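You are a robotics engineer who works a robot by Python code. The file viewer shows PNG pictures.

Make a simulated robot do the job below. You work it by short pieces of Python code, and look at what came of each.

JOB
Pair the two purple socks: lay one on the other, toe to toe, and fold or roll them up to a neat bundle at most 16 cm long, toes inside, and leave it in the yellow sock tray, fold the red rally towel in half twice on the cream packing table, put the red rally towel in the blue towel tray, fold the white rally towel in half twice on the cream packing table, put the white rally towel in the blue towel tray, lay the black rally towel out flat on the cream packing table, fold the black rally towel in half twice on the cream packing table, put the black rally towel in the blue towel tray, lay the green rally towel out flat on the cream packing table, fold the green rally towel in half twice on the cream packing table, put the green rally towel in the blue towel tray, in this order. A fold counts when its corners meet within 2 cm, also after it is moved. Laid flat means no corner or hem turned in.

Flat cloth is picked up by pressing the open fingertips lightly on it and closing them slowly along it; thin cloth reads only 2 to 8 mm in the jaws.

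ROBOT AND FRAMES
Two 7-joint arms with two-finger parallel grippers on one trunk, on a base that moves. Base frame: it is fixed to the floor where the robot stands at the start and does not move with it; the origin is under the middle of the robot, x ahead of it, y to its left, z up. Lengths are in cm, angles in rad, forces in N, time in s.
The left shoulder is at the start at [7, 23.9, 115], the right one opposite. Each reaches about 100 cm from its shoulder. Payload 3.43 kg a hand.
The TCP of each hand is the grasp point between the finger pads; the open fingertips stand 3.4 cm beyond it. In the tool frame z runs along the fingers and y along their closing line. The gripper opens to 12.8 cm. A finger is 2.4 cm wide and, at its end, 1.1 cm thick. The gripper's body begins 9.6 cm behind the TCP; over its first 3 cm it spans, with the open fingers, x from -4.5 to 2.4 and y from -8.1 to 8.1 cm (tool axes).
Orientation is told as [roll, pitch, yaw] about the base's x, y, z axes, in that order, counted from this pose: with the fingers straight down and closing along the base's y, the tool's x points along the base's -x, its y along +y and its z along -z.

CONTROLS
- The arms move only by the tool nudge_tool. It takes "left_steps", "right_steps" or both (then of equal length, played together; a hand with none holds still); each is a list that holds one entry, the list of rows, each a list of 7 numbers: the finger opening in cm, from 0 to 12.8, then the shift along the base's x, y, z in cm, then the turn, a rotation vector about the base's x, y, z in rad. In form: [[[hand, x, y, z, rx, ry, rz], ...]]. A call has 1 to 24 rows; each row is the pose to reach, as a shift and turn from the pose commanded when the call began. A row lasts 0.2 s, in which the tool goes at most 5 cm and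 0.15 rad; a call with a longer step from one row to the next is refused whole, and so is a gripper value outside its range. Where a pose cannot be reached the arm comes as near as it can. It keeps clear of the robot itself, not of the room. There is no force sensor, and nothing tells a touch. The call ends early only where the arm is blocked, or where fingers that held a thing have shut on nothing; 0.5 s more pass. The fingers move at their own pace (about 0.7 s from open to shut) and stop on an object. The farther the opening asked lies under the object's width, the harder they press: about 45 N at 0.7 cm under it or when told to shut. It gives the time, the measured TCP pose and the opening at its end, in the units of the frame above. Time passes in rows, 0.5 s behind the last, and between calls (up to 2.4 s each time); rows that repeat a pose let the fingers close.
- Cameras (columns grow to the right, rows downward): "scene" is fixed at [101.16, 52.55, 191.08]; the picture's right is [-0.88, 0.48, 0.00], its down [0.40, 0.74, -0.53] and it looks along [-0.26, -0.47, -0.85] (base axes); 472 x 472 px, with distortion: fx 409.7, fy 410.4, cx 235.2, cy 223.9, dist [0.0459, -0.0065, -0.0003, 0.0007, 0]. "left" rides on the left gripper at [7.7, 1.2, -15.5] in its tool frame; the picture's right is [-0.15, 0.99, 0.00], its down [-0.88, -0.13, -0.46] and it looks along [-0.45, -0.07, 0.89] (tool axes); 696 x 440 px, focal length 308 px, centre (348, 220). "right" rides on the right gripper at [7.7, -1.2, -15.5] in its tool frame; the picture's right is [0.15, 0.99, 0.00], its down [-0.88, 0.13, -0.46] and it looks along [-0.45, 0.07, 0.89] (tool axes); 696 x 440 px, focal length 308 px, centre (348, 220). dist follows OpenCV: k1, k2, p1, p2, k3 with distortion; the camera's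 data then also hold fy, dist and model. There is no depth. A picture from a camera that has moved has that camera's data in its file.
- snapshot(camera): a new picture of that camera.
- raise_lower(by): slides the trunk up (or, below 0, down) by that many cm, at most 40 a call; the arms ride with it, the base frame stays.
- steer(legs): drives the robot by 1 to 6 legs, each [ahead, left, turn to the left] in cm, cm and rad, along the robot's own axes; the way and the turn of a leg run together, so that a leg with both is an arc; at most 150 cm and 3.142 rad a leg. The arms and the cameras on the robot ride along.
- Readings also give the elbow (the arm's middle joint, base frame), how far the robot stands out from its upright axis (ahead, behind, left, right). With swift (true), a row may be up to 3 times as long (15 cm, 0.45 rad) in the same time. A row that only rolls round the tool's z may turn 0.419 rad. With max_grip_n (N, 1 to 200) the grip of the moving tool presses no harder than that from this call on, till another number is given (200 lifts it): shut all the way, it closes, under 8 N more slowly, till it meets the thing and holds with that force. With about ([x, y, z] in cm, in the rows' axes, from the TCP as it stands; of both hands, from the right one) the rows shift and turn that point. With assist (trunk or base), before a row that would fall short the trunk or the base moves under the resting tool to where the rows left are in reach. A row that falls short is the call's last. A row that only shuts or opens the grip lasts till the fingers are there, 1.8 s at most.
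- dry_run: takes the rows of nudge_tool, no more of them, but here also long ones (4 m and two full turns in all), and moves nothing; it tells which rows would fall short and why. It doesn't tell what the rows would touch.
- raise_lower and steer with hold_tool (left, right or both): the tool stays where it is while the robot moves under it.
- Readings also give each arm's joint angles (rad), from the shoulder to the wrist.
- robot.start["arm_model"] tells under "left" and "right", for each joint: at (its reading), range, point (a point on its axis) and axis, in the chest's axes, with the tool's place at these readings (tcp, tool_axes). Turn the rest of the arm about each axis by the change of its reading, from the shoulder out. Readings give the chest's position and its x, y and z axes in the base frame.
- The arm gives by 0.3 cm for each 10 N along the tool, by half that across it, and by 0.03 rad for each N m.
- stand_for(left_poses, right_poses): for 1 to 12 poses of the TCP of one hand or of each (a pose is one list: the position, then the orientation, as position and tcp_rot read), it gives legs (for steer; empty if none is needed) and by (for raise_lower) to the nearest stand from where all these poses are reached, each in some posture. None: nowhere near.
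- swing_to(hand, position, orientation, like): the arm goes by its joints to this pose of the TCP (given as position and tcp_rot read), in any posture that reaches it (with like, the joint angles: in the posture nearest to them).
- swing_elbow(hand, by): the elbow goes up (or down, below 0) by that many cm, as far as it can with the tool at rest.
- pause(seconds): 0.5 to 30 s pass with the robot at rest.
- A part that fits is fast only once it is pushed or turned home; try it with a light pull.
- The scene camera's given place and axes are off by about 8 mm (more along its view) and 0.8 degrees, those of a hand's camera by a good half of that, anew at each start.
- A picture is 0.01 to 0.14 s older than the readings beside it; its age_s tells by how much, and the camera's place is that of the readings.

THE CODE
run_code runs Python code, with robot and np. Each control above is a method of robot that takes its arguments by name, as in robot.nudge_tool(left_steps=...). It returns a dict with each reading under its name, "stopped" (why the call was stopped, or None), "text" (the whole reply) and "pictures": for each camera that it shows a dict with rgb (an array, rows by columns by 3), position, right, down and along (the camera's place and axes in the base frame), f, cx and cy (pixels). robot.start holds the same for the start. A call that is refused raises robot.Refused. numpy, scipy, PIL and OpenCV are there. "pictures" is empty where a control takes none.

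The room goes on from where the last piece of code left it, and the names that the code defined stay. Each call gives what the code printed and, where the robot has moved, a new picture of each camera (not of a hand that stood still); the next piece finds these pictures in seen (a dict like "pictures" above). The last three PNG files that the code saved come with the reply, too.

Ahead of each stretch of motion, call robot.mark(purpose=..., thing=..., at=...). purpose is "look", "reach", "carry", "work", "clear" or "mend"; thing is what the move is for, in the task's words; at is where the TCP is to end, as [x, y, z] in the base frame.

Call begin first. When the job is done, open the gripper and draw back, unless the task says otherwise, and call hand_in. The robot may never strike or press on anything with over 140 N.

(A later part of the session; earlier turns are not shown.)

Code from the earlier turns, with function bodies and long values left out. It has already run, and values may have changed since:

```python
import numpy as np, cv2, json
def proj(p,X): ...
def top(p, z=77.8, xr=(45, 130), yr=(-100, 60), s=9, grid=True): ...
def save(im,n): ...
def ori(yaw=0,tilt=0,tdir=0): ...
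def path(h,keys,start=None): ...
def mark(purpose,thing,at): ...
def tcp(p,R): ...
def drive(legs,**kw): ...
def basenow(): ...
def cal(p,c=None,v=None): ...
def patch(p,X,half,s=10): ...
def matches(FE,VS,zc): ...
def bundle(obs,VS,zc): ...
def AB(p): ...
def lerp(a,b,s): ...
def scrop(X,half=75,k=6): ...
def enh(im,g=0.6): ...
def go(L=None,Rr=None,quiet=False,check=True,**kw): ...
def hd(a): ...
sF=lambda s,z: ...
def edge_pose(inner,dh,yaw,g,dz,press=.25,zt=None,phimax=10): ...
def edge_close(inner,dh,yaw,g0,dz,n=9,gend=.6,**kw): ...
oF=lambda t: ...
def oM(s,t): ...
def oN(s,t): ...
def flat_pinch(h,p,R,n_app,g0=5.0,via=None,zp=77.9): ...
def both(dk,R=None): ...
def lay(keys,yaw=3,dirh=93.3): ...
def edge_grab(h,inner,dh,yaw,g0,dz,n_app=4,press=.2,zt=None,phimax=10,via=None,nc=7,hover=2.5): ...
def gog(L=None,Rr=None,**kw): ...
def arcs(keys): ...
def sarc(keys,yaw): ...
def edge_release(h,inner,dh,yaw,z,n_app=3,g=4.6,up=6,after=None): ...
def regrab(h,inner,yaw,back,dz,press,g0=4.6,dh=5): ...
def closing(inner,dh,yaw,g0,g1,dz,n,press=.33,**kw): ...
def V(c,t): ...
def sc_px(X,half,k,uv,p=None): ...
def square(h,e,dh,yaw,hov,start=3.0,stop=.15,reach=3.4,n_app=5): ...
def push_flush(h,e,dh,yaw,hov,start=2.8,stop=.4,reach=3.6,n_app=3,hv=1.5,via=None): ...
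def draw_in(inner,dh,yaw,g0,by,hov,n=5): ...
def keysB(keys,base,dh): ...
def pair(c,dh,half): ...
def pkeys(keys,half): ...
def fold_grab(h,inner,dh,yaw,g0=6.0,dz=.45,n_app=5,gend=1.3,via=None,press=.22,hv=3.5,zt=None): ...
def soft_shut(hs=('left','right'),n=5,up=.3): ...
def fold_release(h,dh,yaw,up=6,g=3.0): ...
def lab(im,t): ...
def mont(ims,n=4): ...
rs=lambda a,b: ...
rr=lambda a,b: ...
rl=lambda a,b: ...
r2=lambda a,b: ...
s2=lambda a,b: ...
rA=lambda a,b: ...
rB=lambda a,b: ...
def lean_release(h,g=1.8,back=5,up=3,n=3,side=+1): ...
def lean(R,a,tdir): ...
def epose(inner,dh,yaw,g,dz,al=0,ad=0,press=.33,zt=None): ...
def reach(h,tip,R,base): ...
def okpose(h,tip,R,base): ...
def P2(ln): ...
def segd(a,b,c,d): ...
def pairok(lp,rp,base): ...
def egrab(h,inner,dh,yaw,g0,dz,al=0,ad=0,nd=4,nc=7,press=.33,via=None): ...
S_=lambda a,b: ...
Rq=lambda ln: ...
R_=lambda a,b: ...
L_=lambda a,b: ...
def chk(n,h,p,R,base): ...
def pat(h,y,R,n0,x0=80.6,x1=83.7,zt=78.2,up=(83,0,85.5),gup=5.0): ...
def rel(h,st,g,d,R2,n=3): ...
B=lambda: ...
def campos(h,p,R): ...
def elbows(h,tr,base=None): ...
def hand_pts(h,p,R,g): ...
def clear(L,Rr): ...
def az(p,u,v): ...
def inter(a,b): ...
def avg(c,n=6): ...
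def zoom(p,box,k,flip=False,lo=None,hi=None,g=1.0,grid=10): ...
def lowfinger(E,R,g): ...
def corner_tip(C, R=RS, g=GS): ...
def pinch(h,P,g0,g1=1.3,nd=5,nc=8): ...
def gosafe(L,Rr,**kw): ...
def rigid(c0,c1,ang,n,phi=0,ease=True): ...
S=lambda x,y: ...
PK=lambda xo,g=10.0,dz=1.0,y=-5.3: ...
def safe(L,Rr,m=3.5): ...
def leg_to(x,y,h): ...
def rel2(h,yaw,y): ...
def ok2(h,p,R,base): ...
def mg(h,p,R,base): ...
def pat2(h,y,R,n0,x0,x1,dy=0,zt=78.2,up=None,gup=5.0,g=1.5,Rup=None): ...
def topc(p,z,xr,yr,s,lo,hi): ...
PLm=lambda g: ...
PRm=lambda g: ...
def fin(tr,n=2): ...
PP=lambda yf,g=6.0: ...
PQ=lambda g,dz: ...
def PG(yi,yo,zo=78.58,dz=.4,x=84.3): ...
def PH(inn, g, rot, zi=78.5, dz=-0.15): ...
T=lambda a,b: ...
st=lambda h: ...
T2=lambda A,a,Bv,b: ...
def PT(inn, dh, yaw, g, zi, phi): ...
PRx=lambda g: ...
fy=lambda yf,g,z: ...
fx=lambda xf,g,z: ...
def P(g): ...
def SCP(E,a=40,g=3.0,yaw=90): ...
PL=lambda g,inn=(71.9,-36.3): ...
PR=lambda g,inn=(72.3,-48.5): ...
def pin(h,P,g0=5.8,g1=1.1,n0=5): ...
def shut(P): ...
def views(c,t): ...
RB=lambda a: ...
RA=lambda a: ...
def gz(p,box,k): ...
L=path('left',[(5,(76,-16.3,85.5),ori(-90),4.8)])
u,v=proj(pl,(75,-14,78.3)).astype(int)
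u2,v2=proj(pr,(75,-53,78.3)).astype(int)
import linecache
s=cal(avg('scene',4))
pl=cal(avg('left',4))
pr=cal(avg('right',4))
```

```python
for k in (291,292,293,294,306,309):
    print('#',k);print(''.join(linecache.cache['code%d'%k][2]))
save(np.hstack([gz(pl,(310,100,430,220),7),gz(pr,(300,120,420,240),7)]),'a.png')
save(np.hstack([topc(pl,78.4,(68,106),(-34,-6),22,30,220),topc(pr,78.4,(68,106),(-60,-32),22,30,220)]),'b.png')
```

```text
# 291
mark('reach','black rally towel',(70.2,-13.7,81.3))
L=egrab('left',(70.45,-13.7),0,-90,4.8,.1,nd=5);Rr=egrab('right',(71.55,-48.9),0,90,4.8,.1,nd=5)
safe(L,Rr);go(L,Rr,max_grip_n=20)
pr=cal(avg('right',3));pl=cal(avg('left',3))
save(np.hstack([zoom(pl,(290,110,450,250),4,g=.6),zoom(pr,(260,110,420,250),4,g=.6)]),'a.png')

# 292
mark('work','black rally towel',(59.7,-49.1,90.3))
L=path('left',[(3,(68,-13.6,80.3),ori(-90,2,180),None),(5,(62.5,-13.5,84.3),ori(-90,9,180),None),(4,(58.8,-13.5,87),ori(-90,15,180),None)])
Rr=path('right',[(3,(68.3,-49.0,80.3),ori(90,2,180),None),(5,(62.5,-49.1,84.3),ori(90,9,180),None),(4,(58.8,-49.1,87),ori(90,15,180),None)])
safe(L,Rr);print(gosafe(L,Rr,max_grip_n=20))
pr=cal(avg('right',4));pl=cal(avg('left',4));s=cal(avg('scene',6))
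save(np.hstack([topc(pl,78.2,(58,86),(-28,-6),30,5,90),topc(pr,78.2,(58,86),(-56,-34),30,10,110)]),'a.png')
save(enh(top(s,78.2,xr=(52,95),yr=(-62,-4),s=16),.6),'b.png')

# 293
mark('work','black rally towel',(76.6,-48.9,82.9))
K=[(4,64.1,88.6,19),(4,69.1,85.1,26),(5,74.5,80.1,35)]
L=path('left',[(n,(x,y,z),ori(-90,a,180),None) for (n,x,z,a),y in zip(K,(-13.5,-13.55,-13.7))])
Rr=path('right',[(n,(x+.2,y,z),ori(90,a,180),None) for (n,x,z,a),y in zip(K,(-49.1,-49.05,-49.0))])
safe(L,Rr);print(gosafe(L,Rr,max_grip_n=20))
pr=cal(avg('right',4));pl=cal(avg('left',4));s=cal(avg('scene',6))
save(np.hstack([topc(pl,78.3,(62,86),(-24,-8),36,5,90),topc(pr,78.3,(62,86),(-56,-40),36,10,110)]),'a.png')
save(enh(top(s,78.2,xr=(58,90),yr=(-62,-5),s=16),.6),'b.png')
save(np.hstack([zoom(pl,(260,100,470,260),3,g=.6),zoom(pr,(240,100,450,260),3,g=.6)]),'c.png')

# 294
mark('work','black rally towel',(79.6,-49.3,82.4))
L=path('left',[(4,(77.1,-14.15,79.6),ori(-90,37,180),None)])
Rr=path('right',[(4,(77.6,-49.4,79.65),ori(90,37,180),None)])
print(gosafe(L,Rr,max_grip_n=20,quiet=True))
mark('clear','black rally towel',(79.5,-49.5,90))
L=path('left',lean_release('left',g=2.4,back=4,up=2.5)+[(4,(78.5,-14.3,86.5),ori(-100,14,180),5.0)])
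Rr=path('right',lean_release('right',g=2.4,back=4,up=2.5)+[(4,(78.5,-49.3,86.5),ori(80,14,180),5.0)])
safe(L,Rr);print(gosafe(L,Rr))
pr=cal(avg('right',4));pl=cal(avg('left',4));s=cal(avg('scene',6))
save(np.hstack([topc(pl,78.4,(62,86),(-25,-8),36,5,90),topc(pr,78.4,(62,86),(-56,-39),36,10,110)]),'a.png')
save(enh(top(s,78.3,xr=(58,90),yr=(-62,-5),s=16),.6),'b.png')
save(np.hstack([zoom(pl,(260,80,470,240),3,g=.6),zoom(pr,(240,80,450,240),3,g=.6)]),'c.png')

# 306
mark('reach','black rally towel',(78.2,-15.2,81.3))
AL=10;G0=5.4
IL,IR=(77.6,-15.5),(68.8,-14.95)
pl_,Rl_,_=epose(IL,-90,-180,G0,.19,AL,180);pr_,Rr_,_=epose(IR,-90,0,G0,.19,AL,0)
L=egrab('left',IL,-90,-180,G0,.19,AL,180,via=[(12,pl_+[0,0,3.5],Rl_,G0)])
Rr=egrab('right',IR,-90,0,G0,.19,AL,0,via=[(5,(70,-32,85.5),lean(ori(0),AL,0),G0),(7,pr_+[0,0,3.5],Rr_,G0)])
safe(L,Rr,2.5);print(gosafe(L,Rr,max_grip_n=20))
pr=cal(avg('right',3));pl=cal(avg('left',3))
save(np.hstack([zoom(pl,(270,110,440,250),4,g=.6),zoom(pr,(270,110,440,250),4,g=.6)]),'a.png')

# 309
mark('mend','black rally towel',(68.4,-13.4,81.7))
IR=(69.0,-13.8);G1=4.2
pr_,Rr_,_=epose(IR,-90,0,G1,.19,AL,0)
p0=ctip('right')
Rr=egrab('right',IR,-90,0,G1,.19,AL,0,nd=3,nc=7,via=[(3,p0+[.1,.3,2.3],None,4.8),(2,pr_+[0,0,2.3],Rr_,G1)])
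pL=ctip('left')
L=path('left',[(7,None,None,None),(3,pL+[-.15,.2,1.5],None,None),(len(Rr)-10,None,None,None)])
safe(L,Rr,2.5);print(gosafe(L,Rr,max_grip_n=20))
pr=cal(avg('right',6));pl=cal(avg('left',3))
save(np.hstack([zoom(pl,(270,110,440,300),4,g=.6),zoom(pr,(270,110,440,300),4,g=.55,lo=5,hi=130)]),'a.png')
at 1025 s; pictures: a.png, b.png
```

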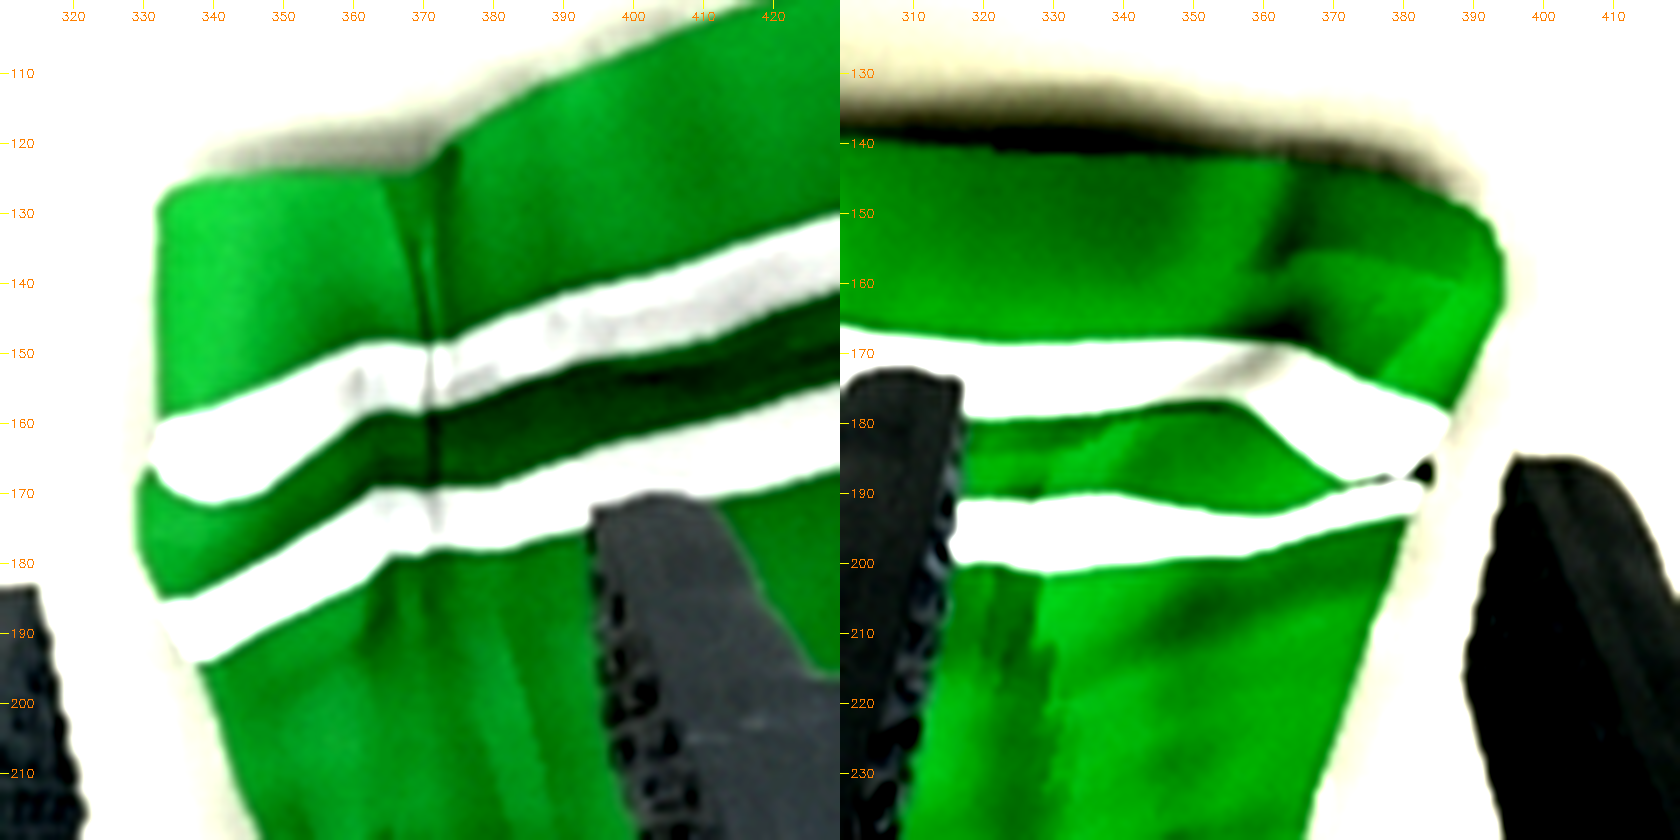

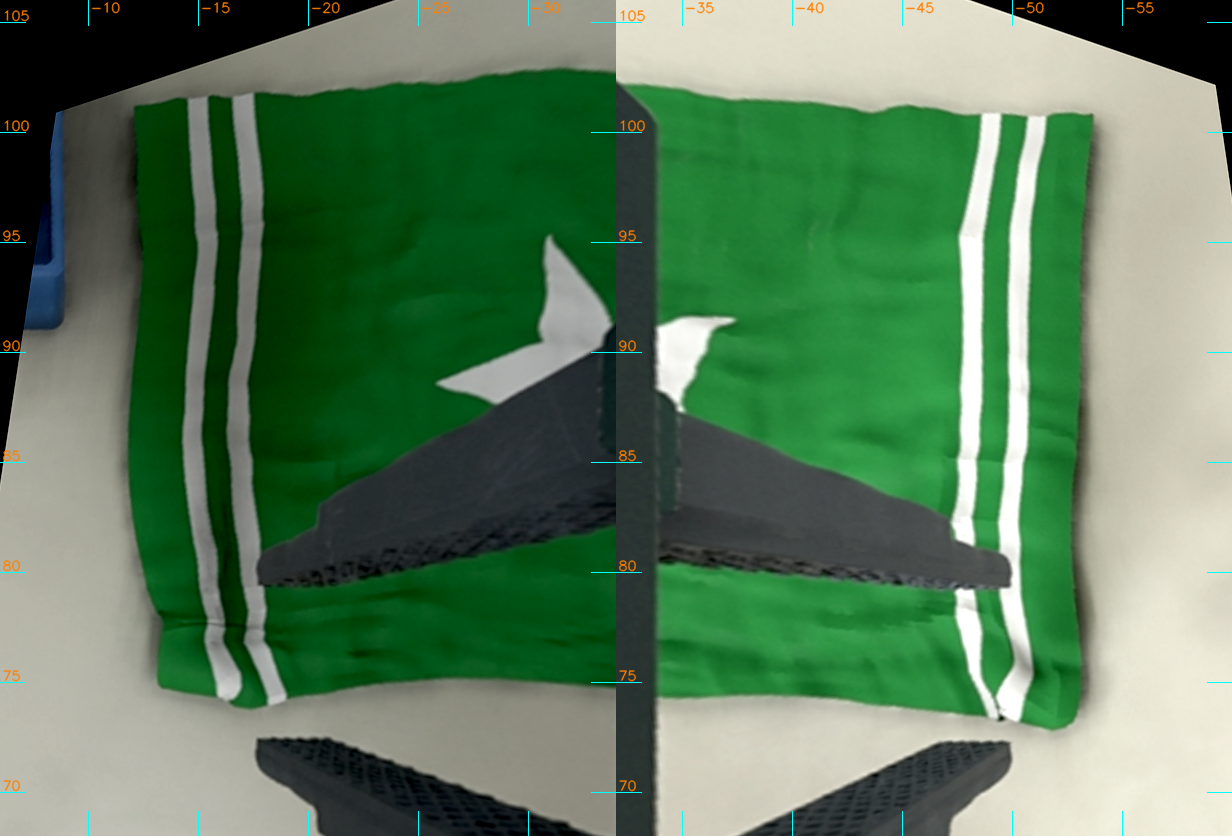

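```python
mark('reach','green rally towel',(76.7,-16.0,81.3))
L=egrab('left',(77.0,-16.0),0,-90,4.8,.1,nd=5);Rr=egrab('right',(76.05,-50.7),0,90,4.8,.1,nd=5)
safe(L,Rr);go(L,Rr,max_grip_n=20)
pr=cal(avg('right',4));pl=cal(avg('left',4))
save(np.hstack([gz(pl,(290,110,450,250),5),gz(pr,(260,110,420,250),5)]),'a.png')
```

```text
clear 25.7 [(np.float64(1.58), 0.015), (np.float64(1.67), 0.015)]
t 1028.9 stopped None base [23.45, -36.35, -0.003] chest z 115.31
  left tip [ 76.7  -15.97  78.14] err [-0.    0.02  0.08] [ 0.002  0.001 -0.001] grip 0.27 q [ 1.54  0.76 -1.83  2.06  1.36 -1.32 -0.24] elb [63.6, 14.8, 113.6]
  right tip [ 75.74 -50.64  78.11] err [-0.01  0.05  0.05] [ 0.002 -0.    -0.002] grip 0.78 q [ 1.62  0.6  -1.94  2.06  1.38 -1.25 -0.08] elb [67.3, -82.1, 116.1]
at 1029 s; pictures: scene, right, left, a.png
```

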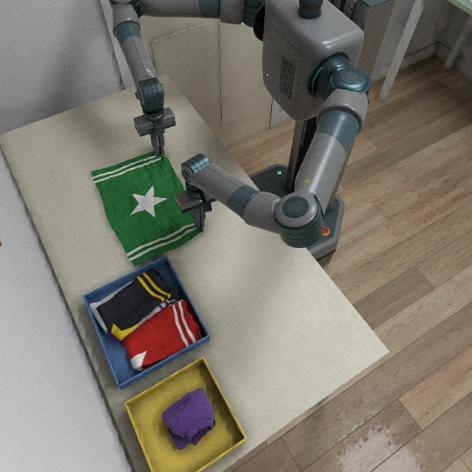

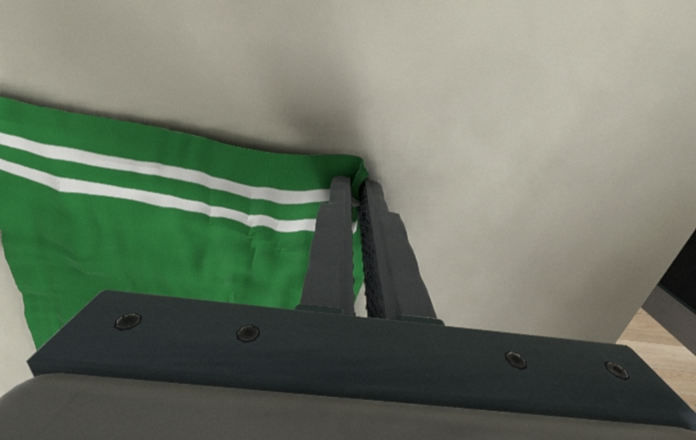

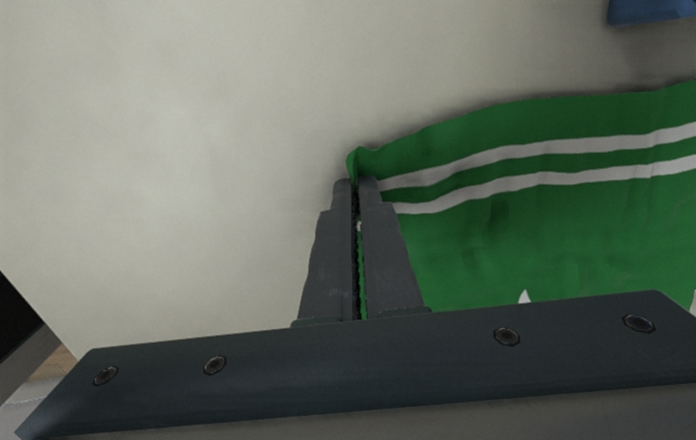

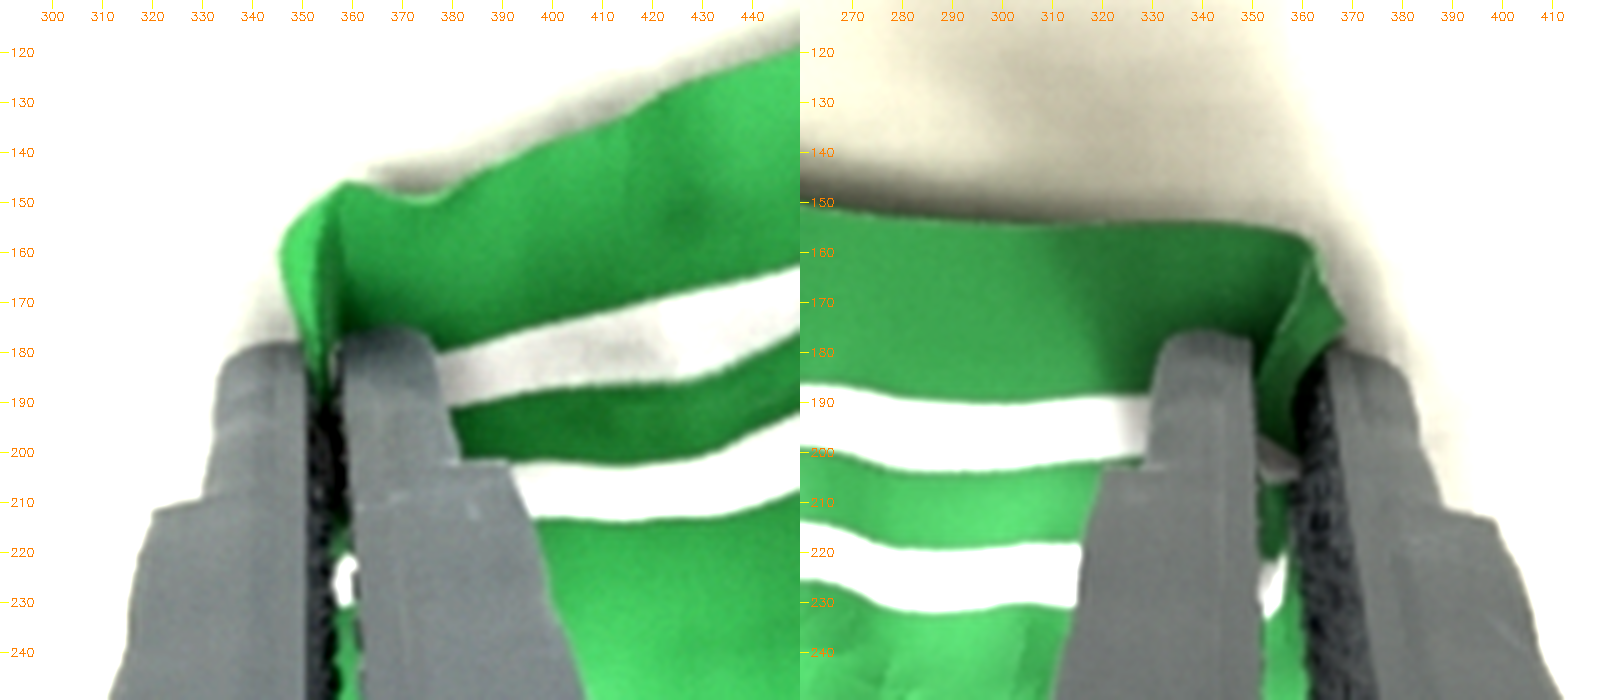

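```python
mark('work','green rally towel',(59.7,-51.6,90.3))
L=path('left',[(3,(74.3,-15.7,80.3),ori(-90,2,180),None),(7,(63.5,-15.0,84.0),ori(-90,9,180),None),(4,(58.8,-14.9,87),ori(-90,15,180),None)])
Rr=path('right',[(3,(73.6,-51.0,80.3),ori(90,2,180),None),(7,(63.4,-51.5,84.0),ori(90,9,180),None),(4,(58.8,-51.6,87),ori(90,15,180),None)])
print(elbows('right',Rr)[::3])
safe(L,Rr);print(gosafe(L,Rr,max_grip_n=20))
pr=cal(avg('right',4));pl=cal(avg('left',4));s=cal(avg('scene',6))
save(np.hstack([topc(pl,78.2,(58,86),(-28,-6),30,20,200),topc(pr,78.2,(58,86),(-58,-36),30,20,220)]),'a.png')
save(enh(top(s,78.2,xr=(52,95),yr=(-62,-4),s=16),.8),'b.png')
save(np.hstack([gz(pl,(290,110,450,250),5),gz(pr,(260,110,420,250),5)]),'c.png')
```

```text
[(-82, 117, 0.0), (-83, 118, 0.0), (-84, 118, 0.0), (-84, 119, 0.0), (-85, 120, 0.0)]
clear 25.9 [(np.float64(1.74), 0.031), (np.float64(1.66), 0.031)]
t 1032.2 stopped None base [23.43, -36.35, -0.003] chest z 115.06
  left tip [ 58.81 -15.03  87.04] err [ 0.   -0.11  0.05] [-0.007 -0.004 -0.   ] grip 0.27 q [ 1.68  0.87 -1.76  2.4   1.79 -1.45 -0.08] elb [60.4, 18.3, 117.7]
  right tip [ 58.74 -51.45  87.02] err [-0.06  0.13  0.02] [ 0.004  0.    -0.005] grip 0.27 q [ 1.75  0.67 -1.85  2.36  1.82 -1.33  0.04] elb [65.2, -84.6, 120.6]
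None
at 1032 s; pictures: scene, right, left, a.png, b.png, c.png
```

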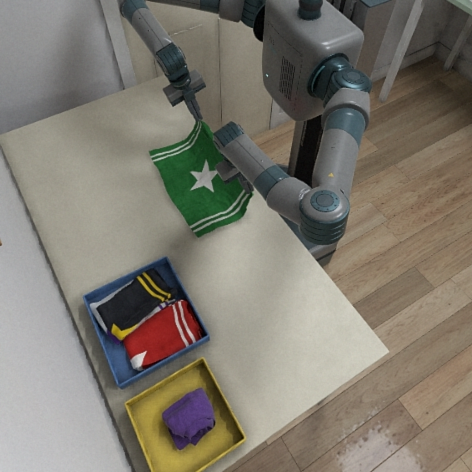

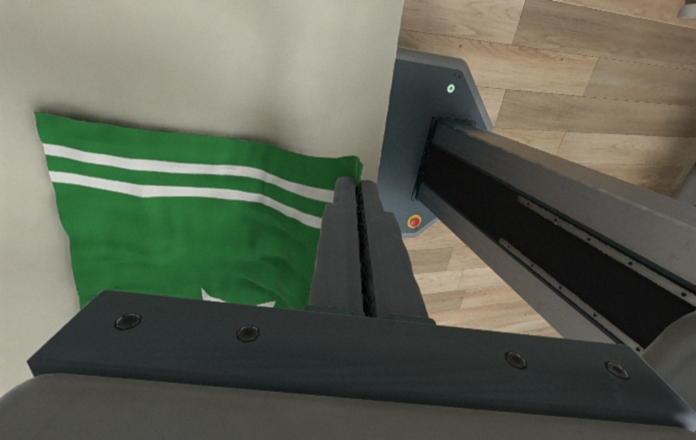

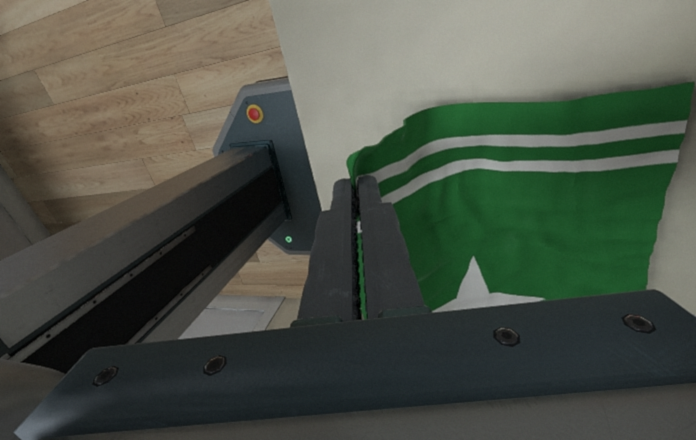

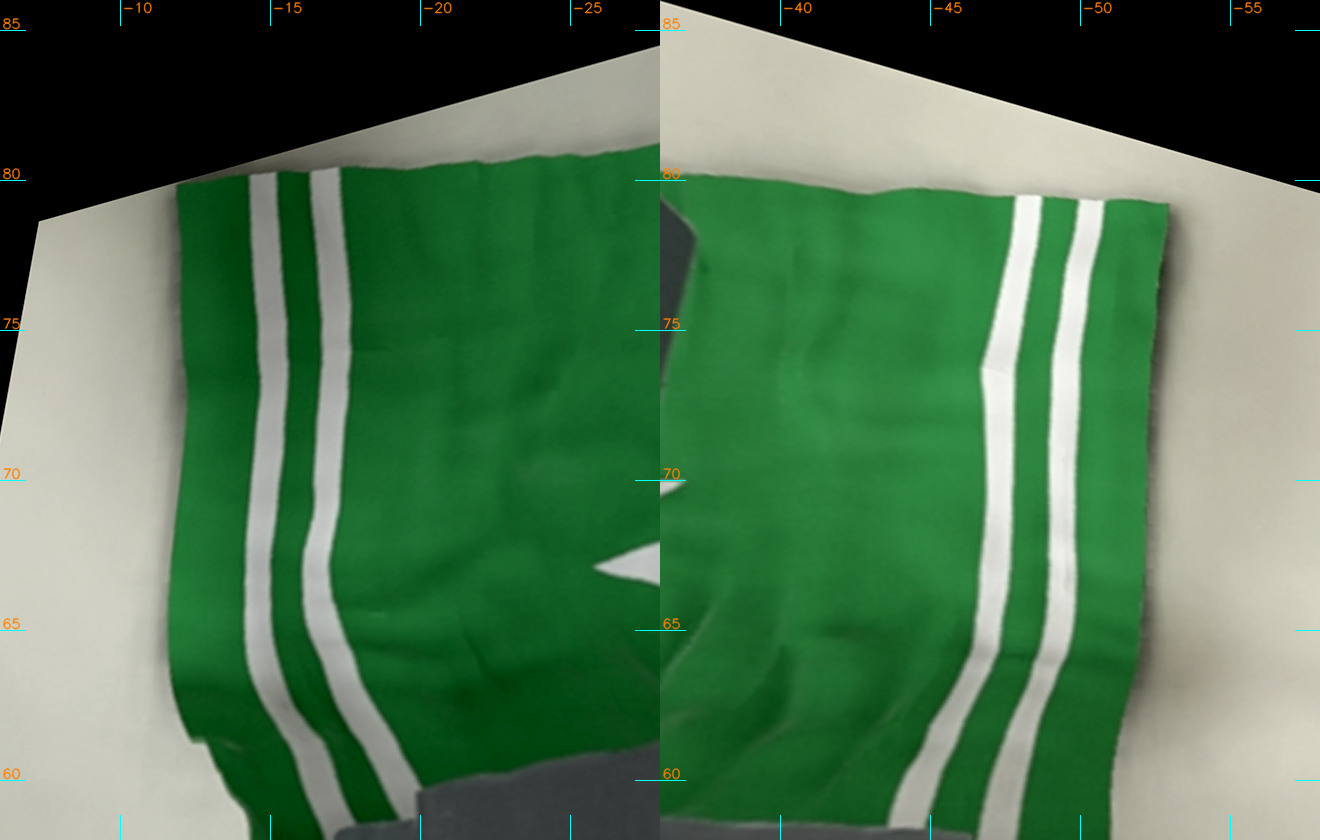

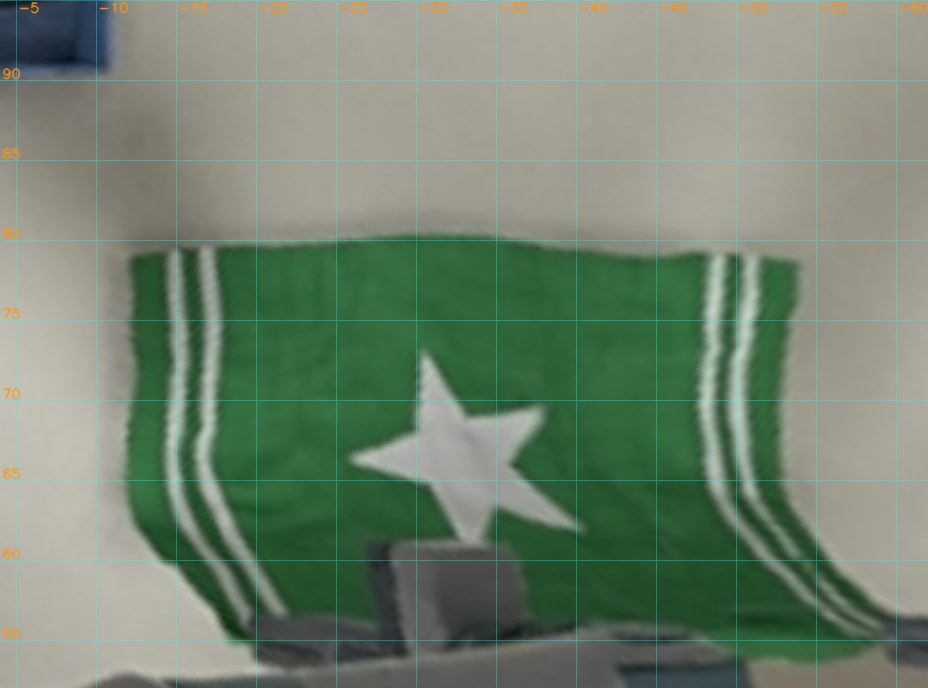

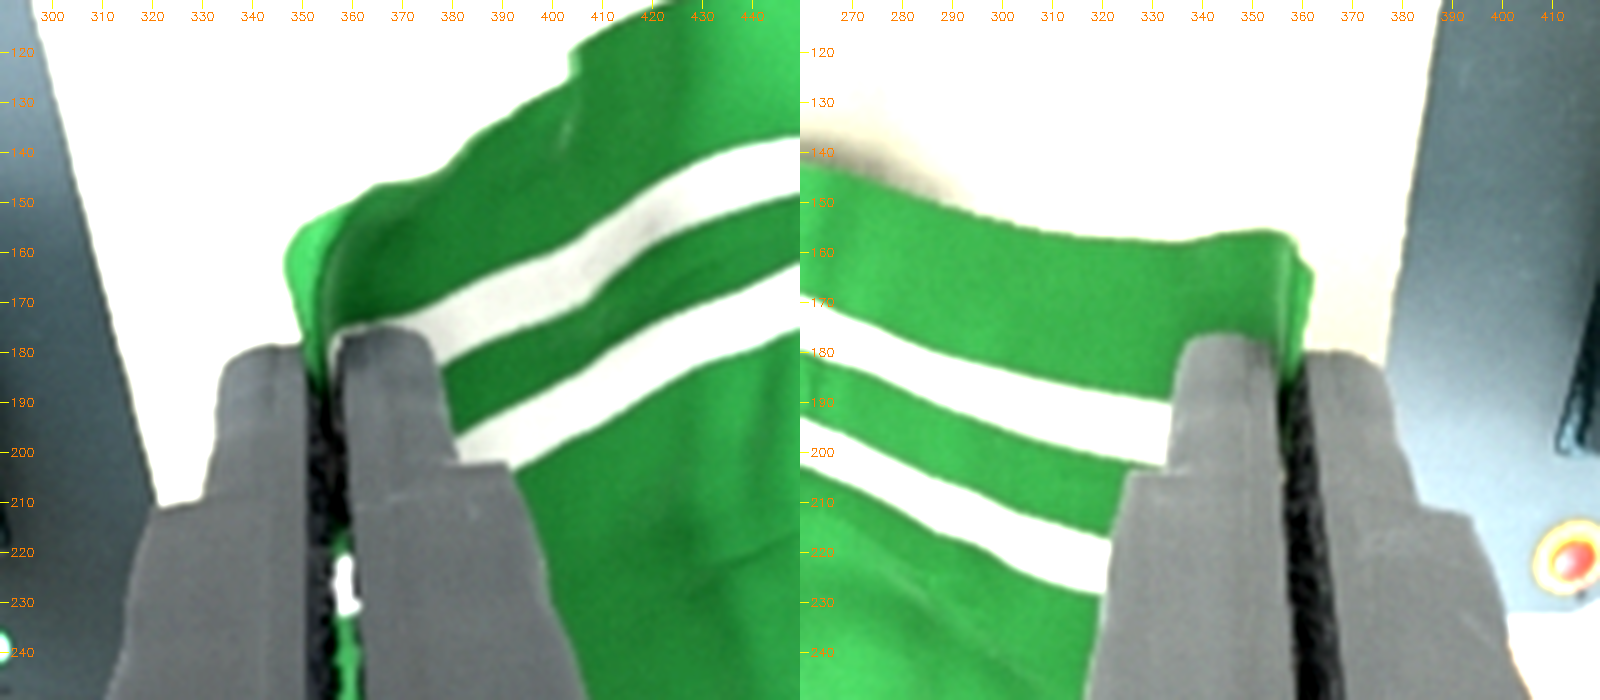

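```python
mark('work','green rally towel',(75.8,-50.7,83.1))
K=[(4,64.1,88.6,19),(4,69.1,85.1,26),(5,74.5,80.5,35)]
L=path('left',[(n,(x-.2,y,z),ori(-90,a,180),None) for (n,x,z,a),y in zip(K,(-15.0,-15.0,-15.0))])
Rr=path('right',[(n,(x-.7,y,z),ori(90,a,180),None) for (n,x,z,a),y in zip(K,(-51.1,-50.9,-50.8))])
safe(L,Rr);print(gosafe(L,Rr,max_grip_n=20))
pr=cal(avg('right',4));pl=cal(avg('left',4));s=cal(avg('scene',6))
save(np.hstack([topc(pl,78.3,(62,86),(-25,-8),36,20,200),topc(pr,78.3,(62,86),(-57,-40),36,20,220)]),'a.png')
save(enh(top(s,78.2,xr=(58,90),yr=(-62,-5),s=16),.8),'b.png')
save(np.hstack([gz(pl,(260,100,470,260),4),gz(pr,(240,100,450,260),4)]),'c.png')
```

```text
clear 26.8 [(np.float64(1.8), 0.031), (np.float64(1.81), 0.031)]
t 1036.0 stopped None base [23.43, -36.35, -0.003] chest z 115.39
  left tip [ 74.37 -15.    80.47] err [ 0.06  0.02 -0.03] [-0.003 -0.002  0.005] grip 0.27 q [ 1.5   0.6  -1.8   1.52  2.   -1.67 -0.68] elb [67.4, 9.2, 112.1]
  right tip [ 73.76 -50.79  80.47] err [-0.03  0.01 -0.04] [-0.002  0.002 -0.004] grip 0.27 q [ 1.54  0.47 -1.87  1.51  2.08 -1.59 -0.6 ] elb [69.8, -76.8, 113.3]
None
at 1036 s; pictures: scene, right, left, a.png, b.png, c.png
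```

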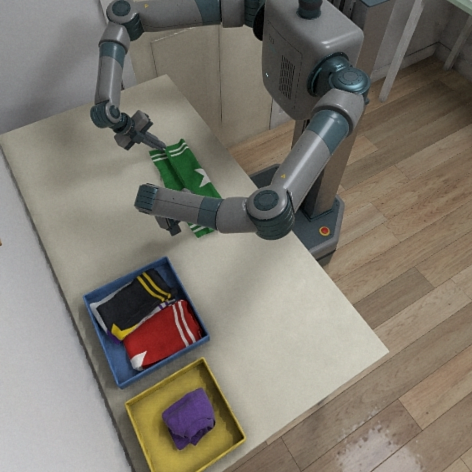

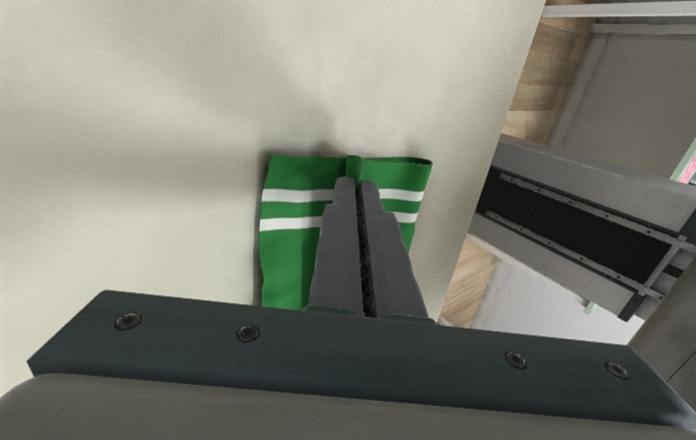

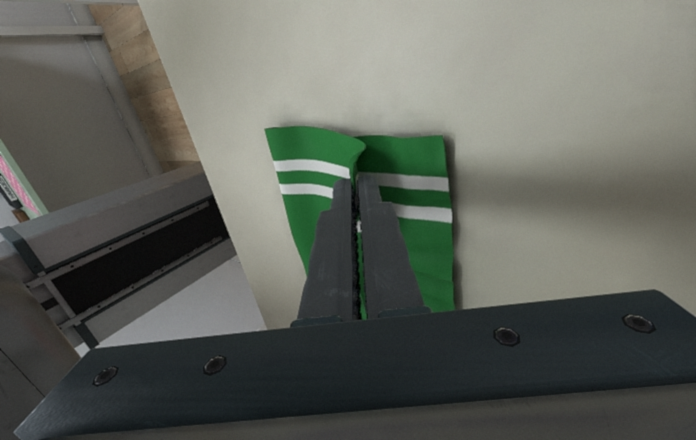

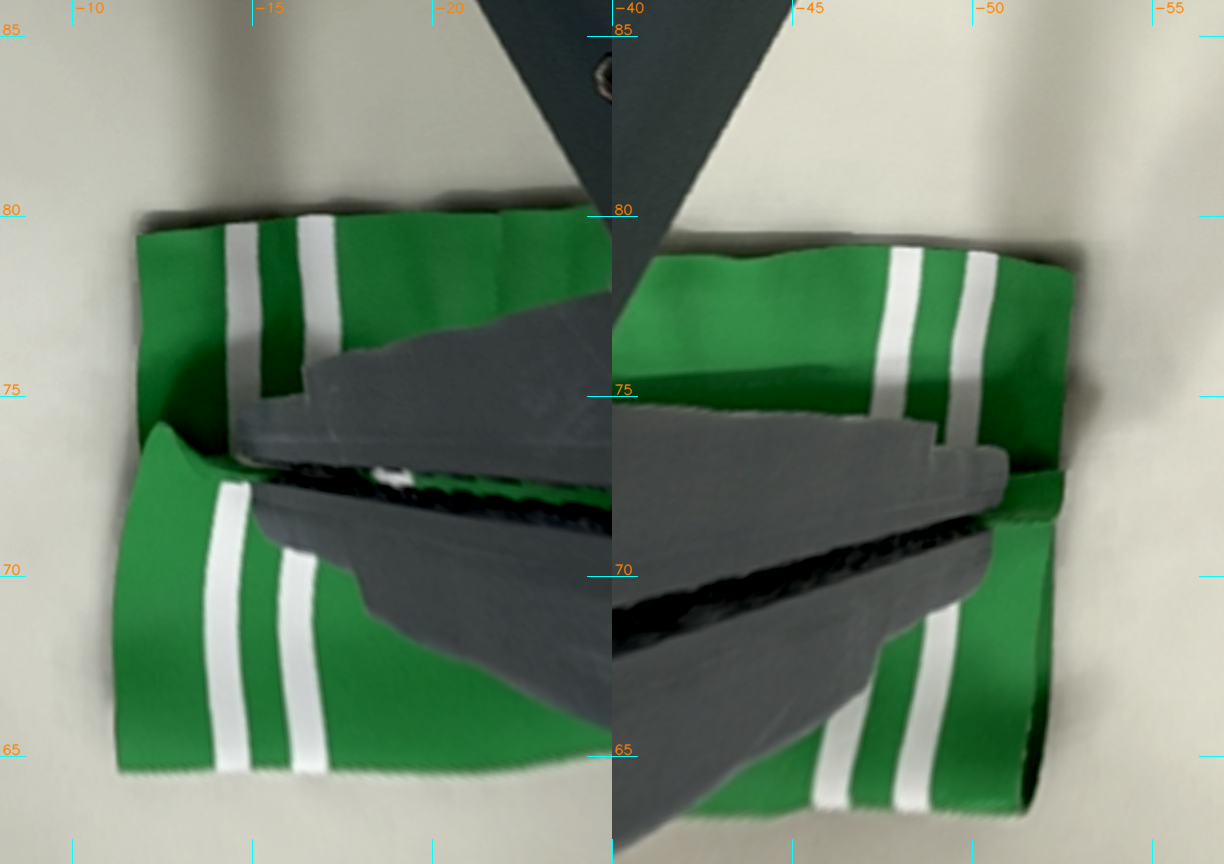

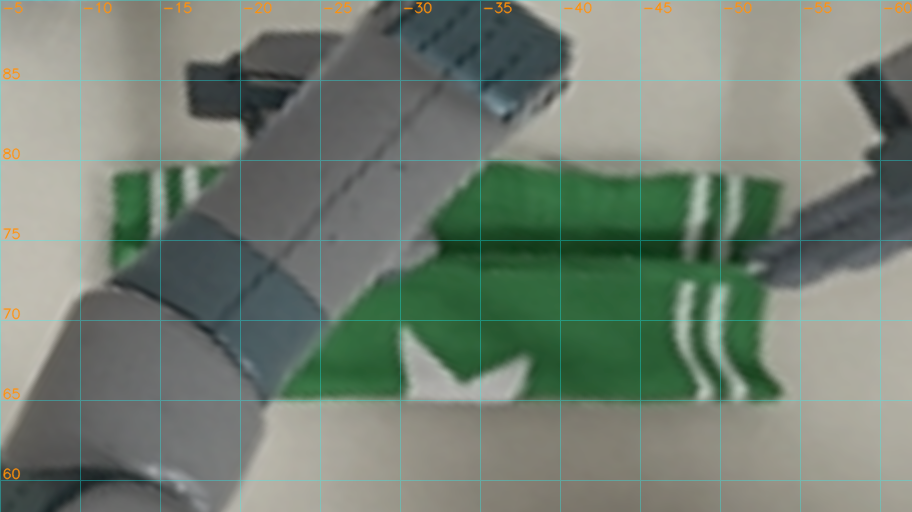

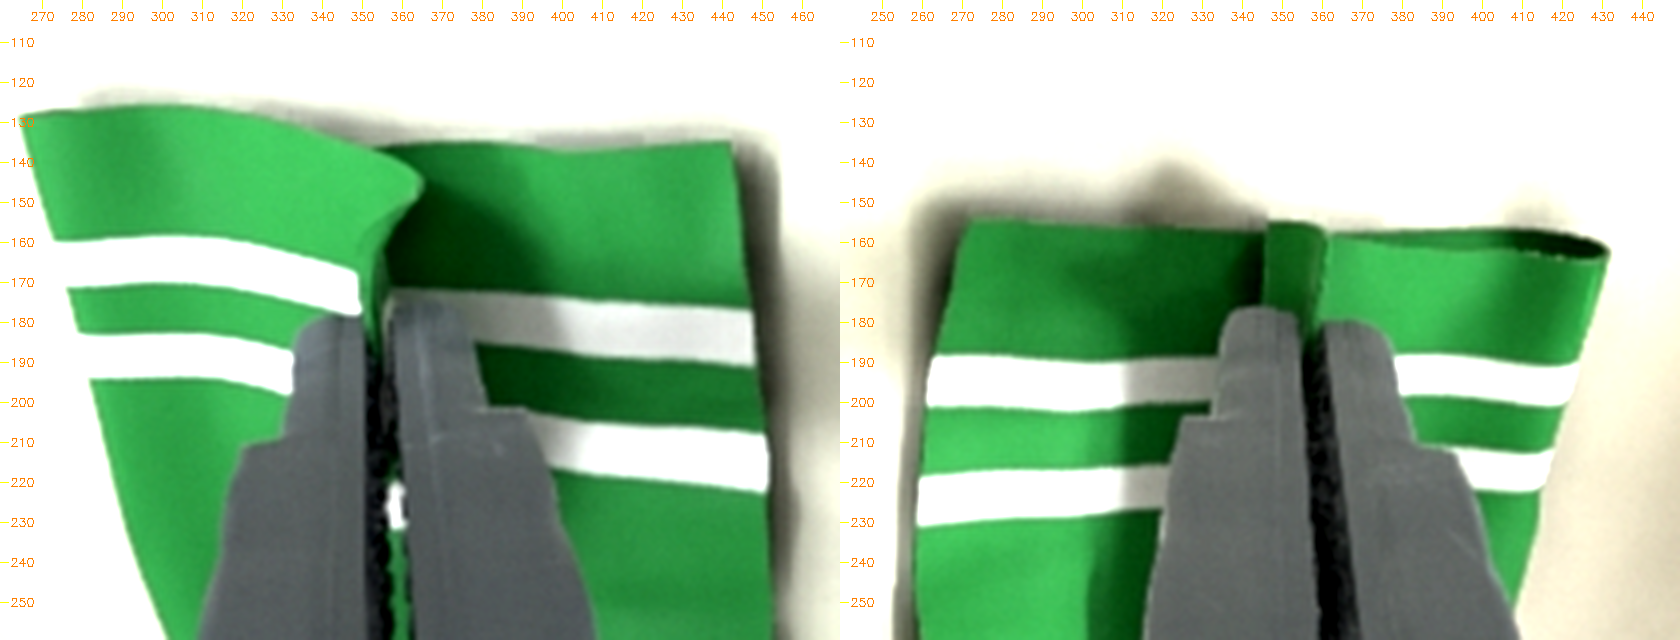

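```python
mark('work','green rally towel',(77.8,-50.7,82.7))
L=path('left',[(3,(76.4,-15.55,80.25),ori(-90,37,180),None),(1,(76.7,-15.6,79.9),None,None)])
Rr=path('right',[(3,(75.7,-50.7,80.35),ori(90,37,180),None),(1,(75.95,-50.7,80.0),None,None)])
print(gosafe(L,Rr,max_grip_n=20,quiet=True))
PRE=(cal(avg('left',3)),cal(avg('right',3)))
mark('clear','green rally towel',(78.5,-50.5,90))
L=path('left',lean_release('left',g=2.4,back=4,up=2.5)+[(4,(78.0,-15.3,86.5),ori(-100,14,180),4.0)])
Rr=path('right',lean_release('right',g=2.4,back=4,up=2.5)+[(4,(77.5,-50.5,86.5),ori(80,14,180),4.0)])
safe(L,Rr);print(gosafe(L,Rr))
pr=cal(avg('right',4));pl=cal(avg('left',4));s=cal(avg('scene',6))
save(np.hstack([topc(pl,78.4,(62,86),(-25,-8),36,20,200),topc(pr,78.4,(62,86),(-57,-40),36,20,220)]),'a.png')
save(enh(top(s,78.3,xr=(58,90),yr=(-62,-5),s=16),.8),'b.png')
save(np.hstack([gz(pl,(260,80,470,240),4),gz(pr,(240,80,450,240),4)]),'c.png')
```

```text
None
clear 25.8 [(np.float64(2.07), 0.109), (np.float64(2.08), 0.109)]
t 1040.5 stopped None base [23.43, -36.35, -0.003] chest z 115.16
  left tip [ 78.03 -15.33  86.52] err [ 0.02 -0.02  0.02] [-0.003 -0.003 -0.002] grip 3.99 q [ 1.66  0.7  -1.75  1.78  1.82 -1.55 -0.69] elb [65.3, 12.5, 117.6]
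  right tip [ 77.49 -50.47  86.53] err [-0.    0.02  0.03] [0.003 0.003 0.004] grip 3.96 q [ 1.75  0.54 -1.89  1.76  1.91 -1.42 -0.26] elb [68.2, -79.6, 120.9]
None
at 1040 s; pictures: scene, right, left, a.png, b.png, c.png
```

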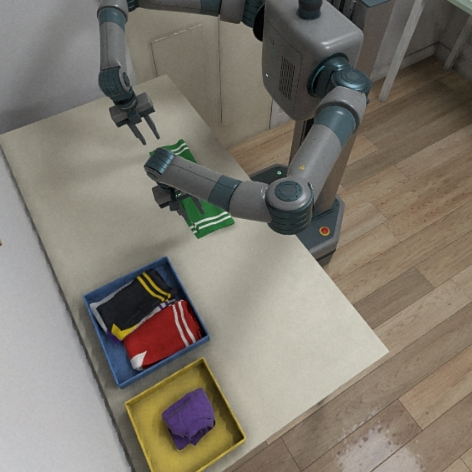

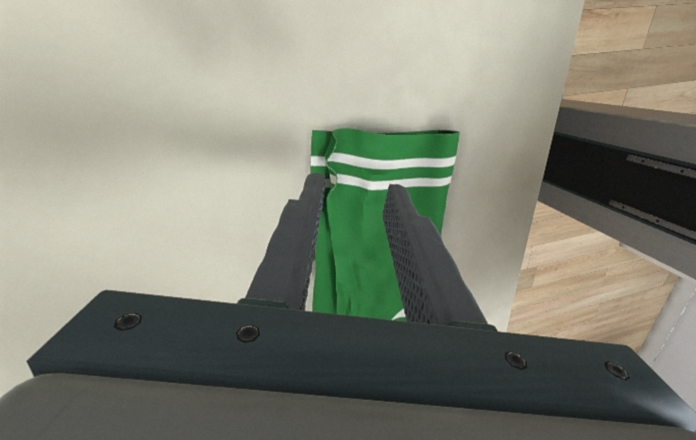

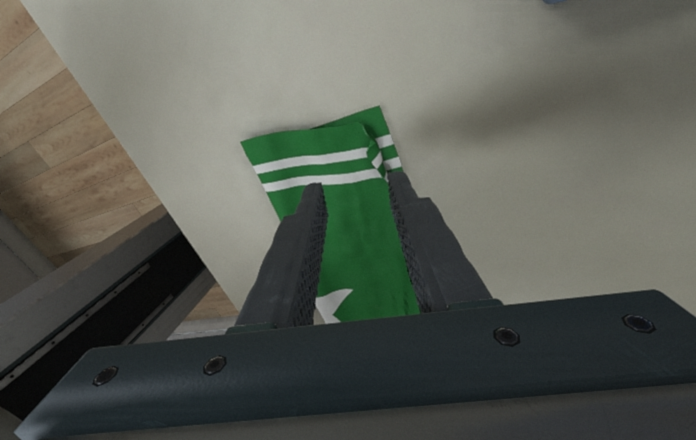

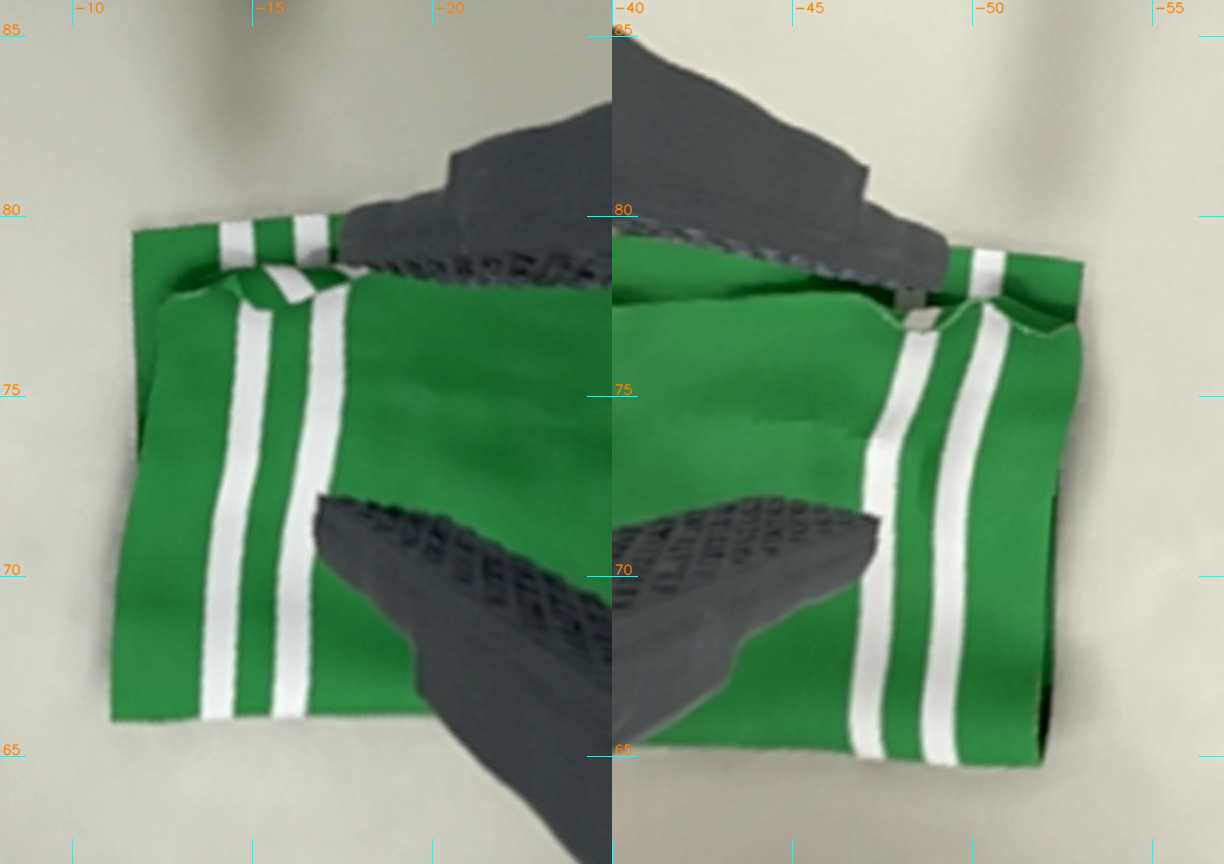

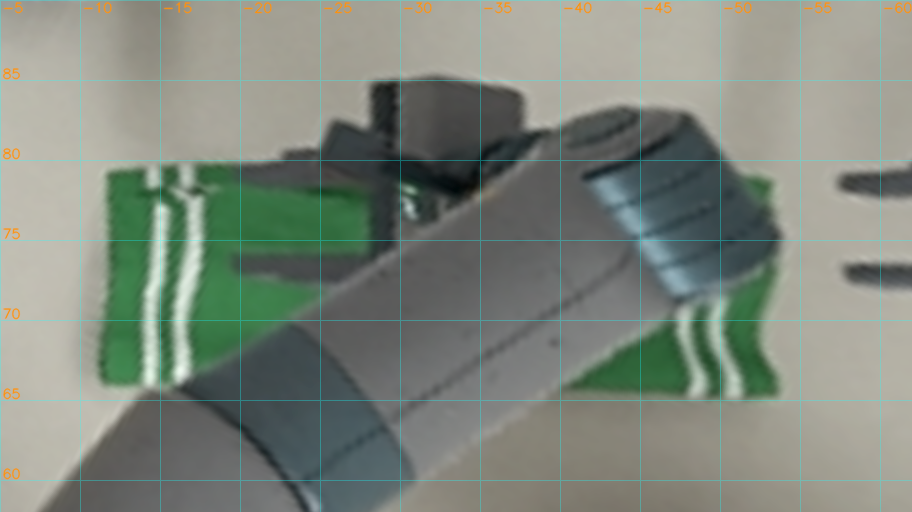

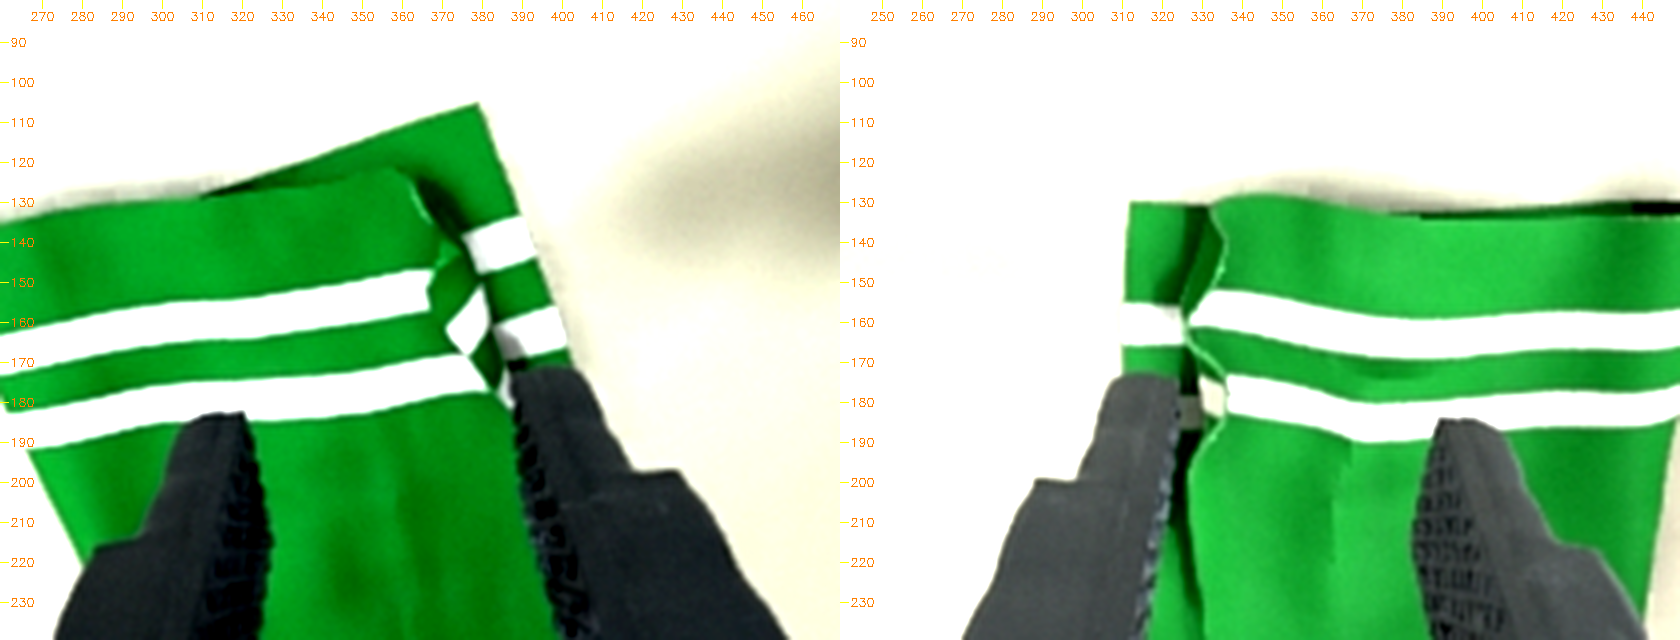

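```python
mark('work','green rally towel',(77.6,-51.1,81.6))
L=pat2('left',-14.7,ori(-180),11,74.8,78.4,.7,up=(77.5,-15.5,85.5))
Rr=pat2('right',-50.8,ori(0),11,74.0,77.6,-.3,up=(76.0,-48.5,85.5))
print(elbows('right',Rr)[::4])
safe(L,Rr,3);print(gosafe(L,Rr,max_grip_n=20))
pr=cal(avg('right',6));pl=cal(avg('left',6));s=cal(avg('scene',6))
save(np.hstack([topc(pl,78.5,(62,86),(-25,-8),36,20,200),topc(pr,78.5,(62,86),(-57,-40),36,20,220)]),'a.png')
save(enh(top(s,78.4,xr=(58,90),yr=(-62,-5),s=16),.8),'b.png')
u,v=proj(pl,(79,-13,78.6)).astype(int);u2,v2=proj(pr,(78,-52,78.6)).astype(int)
save(np.hstack([gz(pl,(u-60,v-50,u+60,v+70),7),gz(pr,(u2-60,v2-50,u2+60,v2+70),7)]),'c.png')
```

```text
[(-80, 121, 0.0), (-82, 122, 0.0), (-82, 123, 0.0), (-81, 121, 0.0), (-80, 121, 0.0), (-80, 120, 0.0), (-79, 125, 0.0)]
clear 16.8 [(np.float64(3.09), 0.129), (np.float64(3.26), 0.129)]
t 1047.1 stopped None base [23.43, -36.35, -0.003] chest z 115.06
  left tip [ 77.57 -15.48  85.46] err [ 0.08  0.03 -0.04] [-0.002  0.002 -0.002] grip 5.04 q [ 1.63  0.77 -1.72  2.02  1.56 -1.45 -1.9 ] elb [63.3, 15.1, 116.7]
  right tip [ 75.9  -48.54  85.49] err [-0.09 -0.03 -0.01] [-0.002  0.002  0.   ] grip 4.98 q [ 1.85  0.52 -2.    2.02  1.67 -1.21  1.43] elb [67.6, -79.3, 124.4]
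None
at 1047 s; pictures: scene, right, left, a.png, b.png, c.png
```

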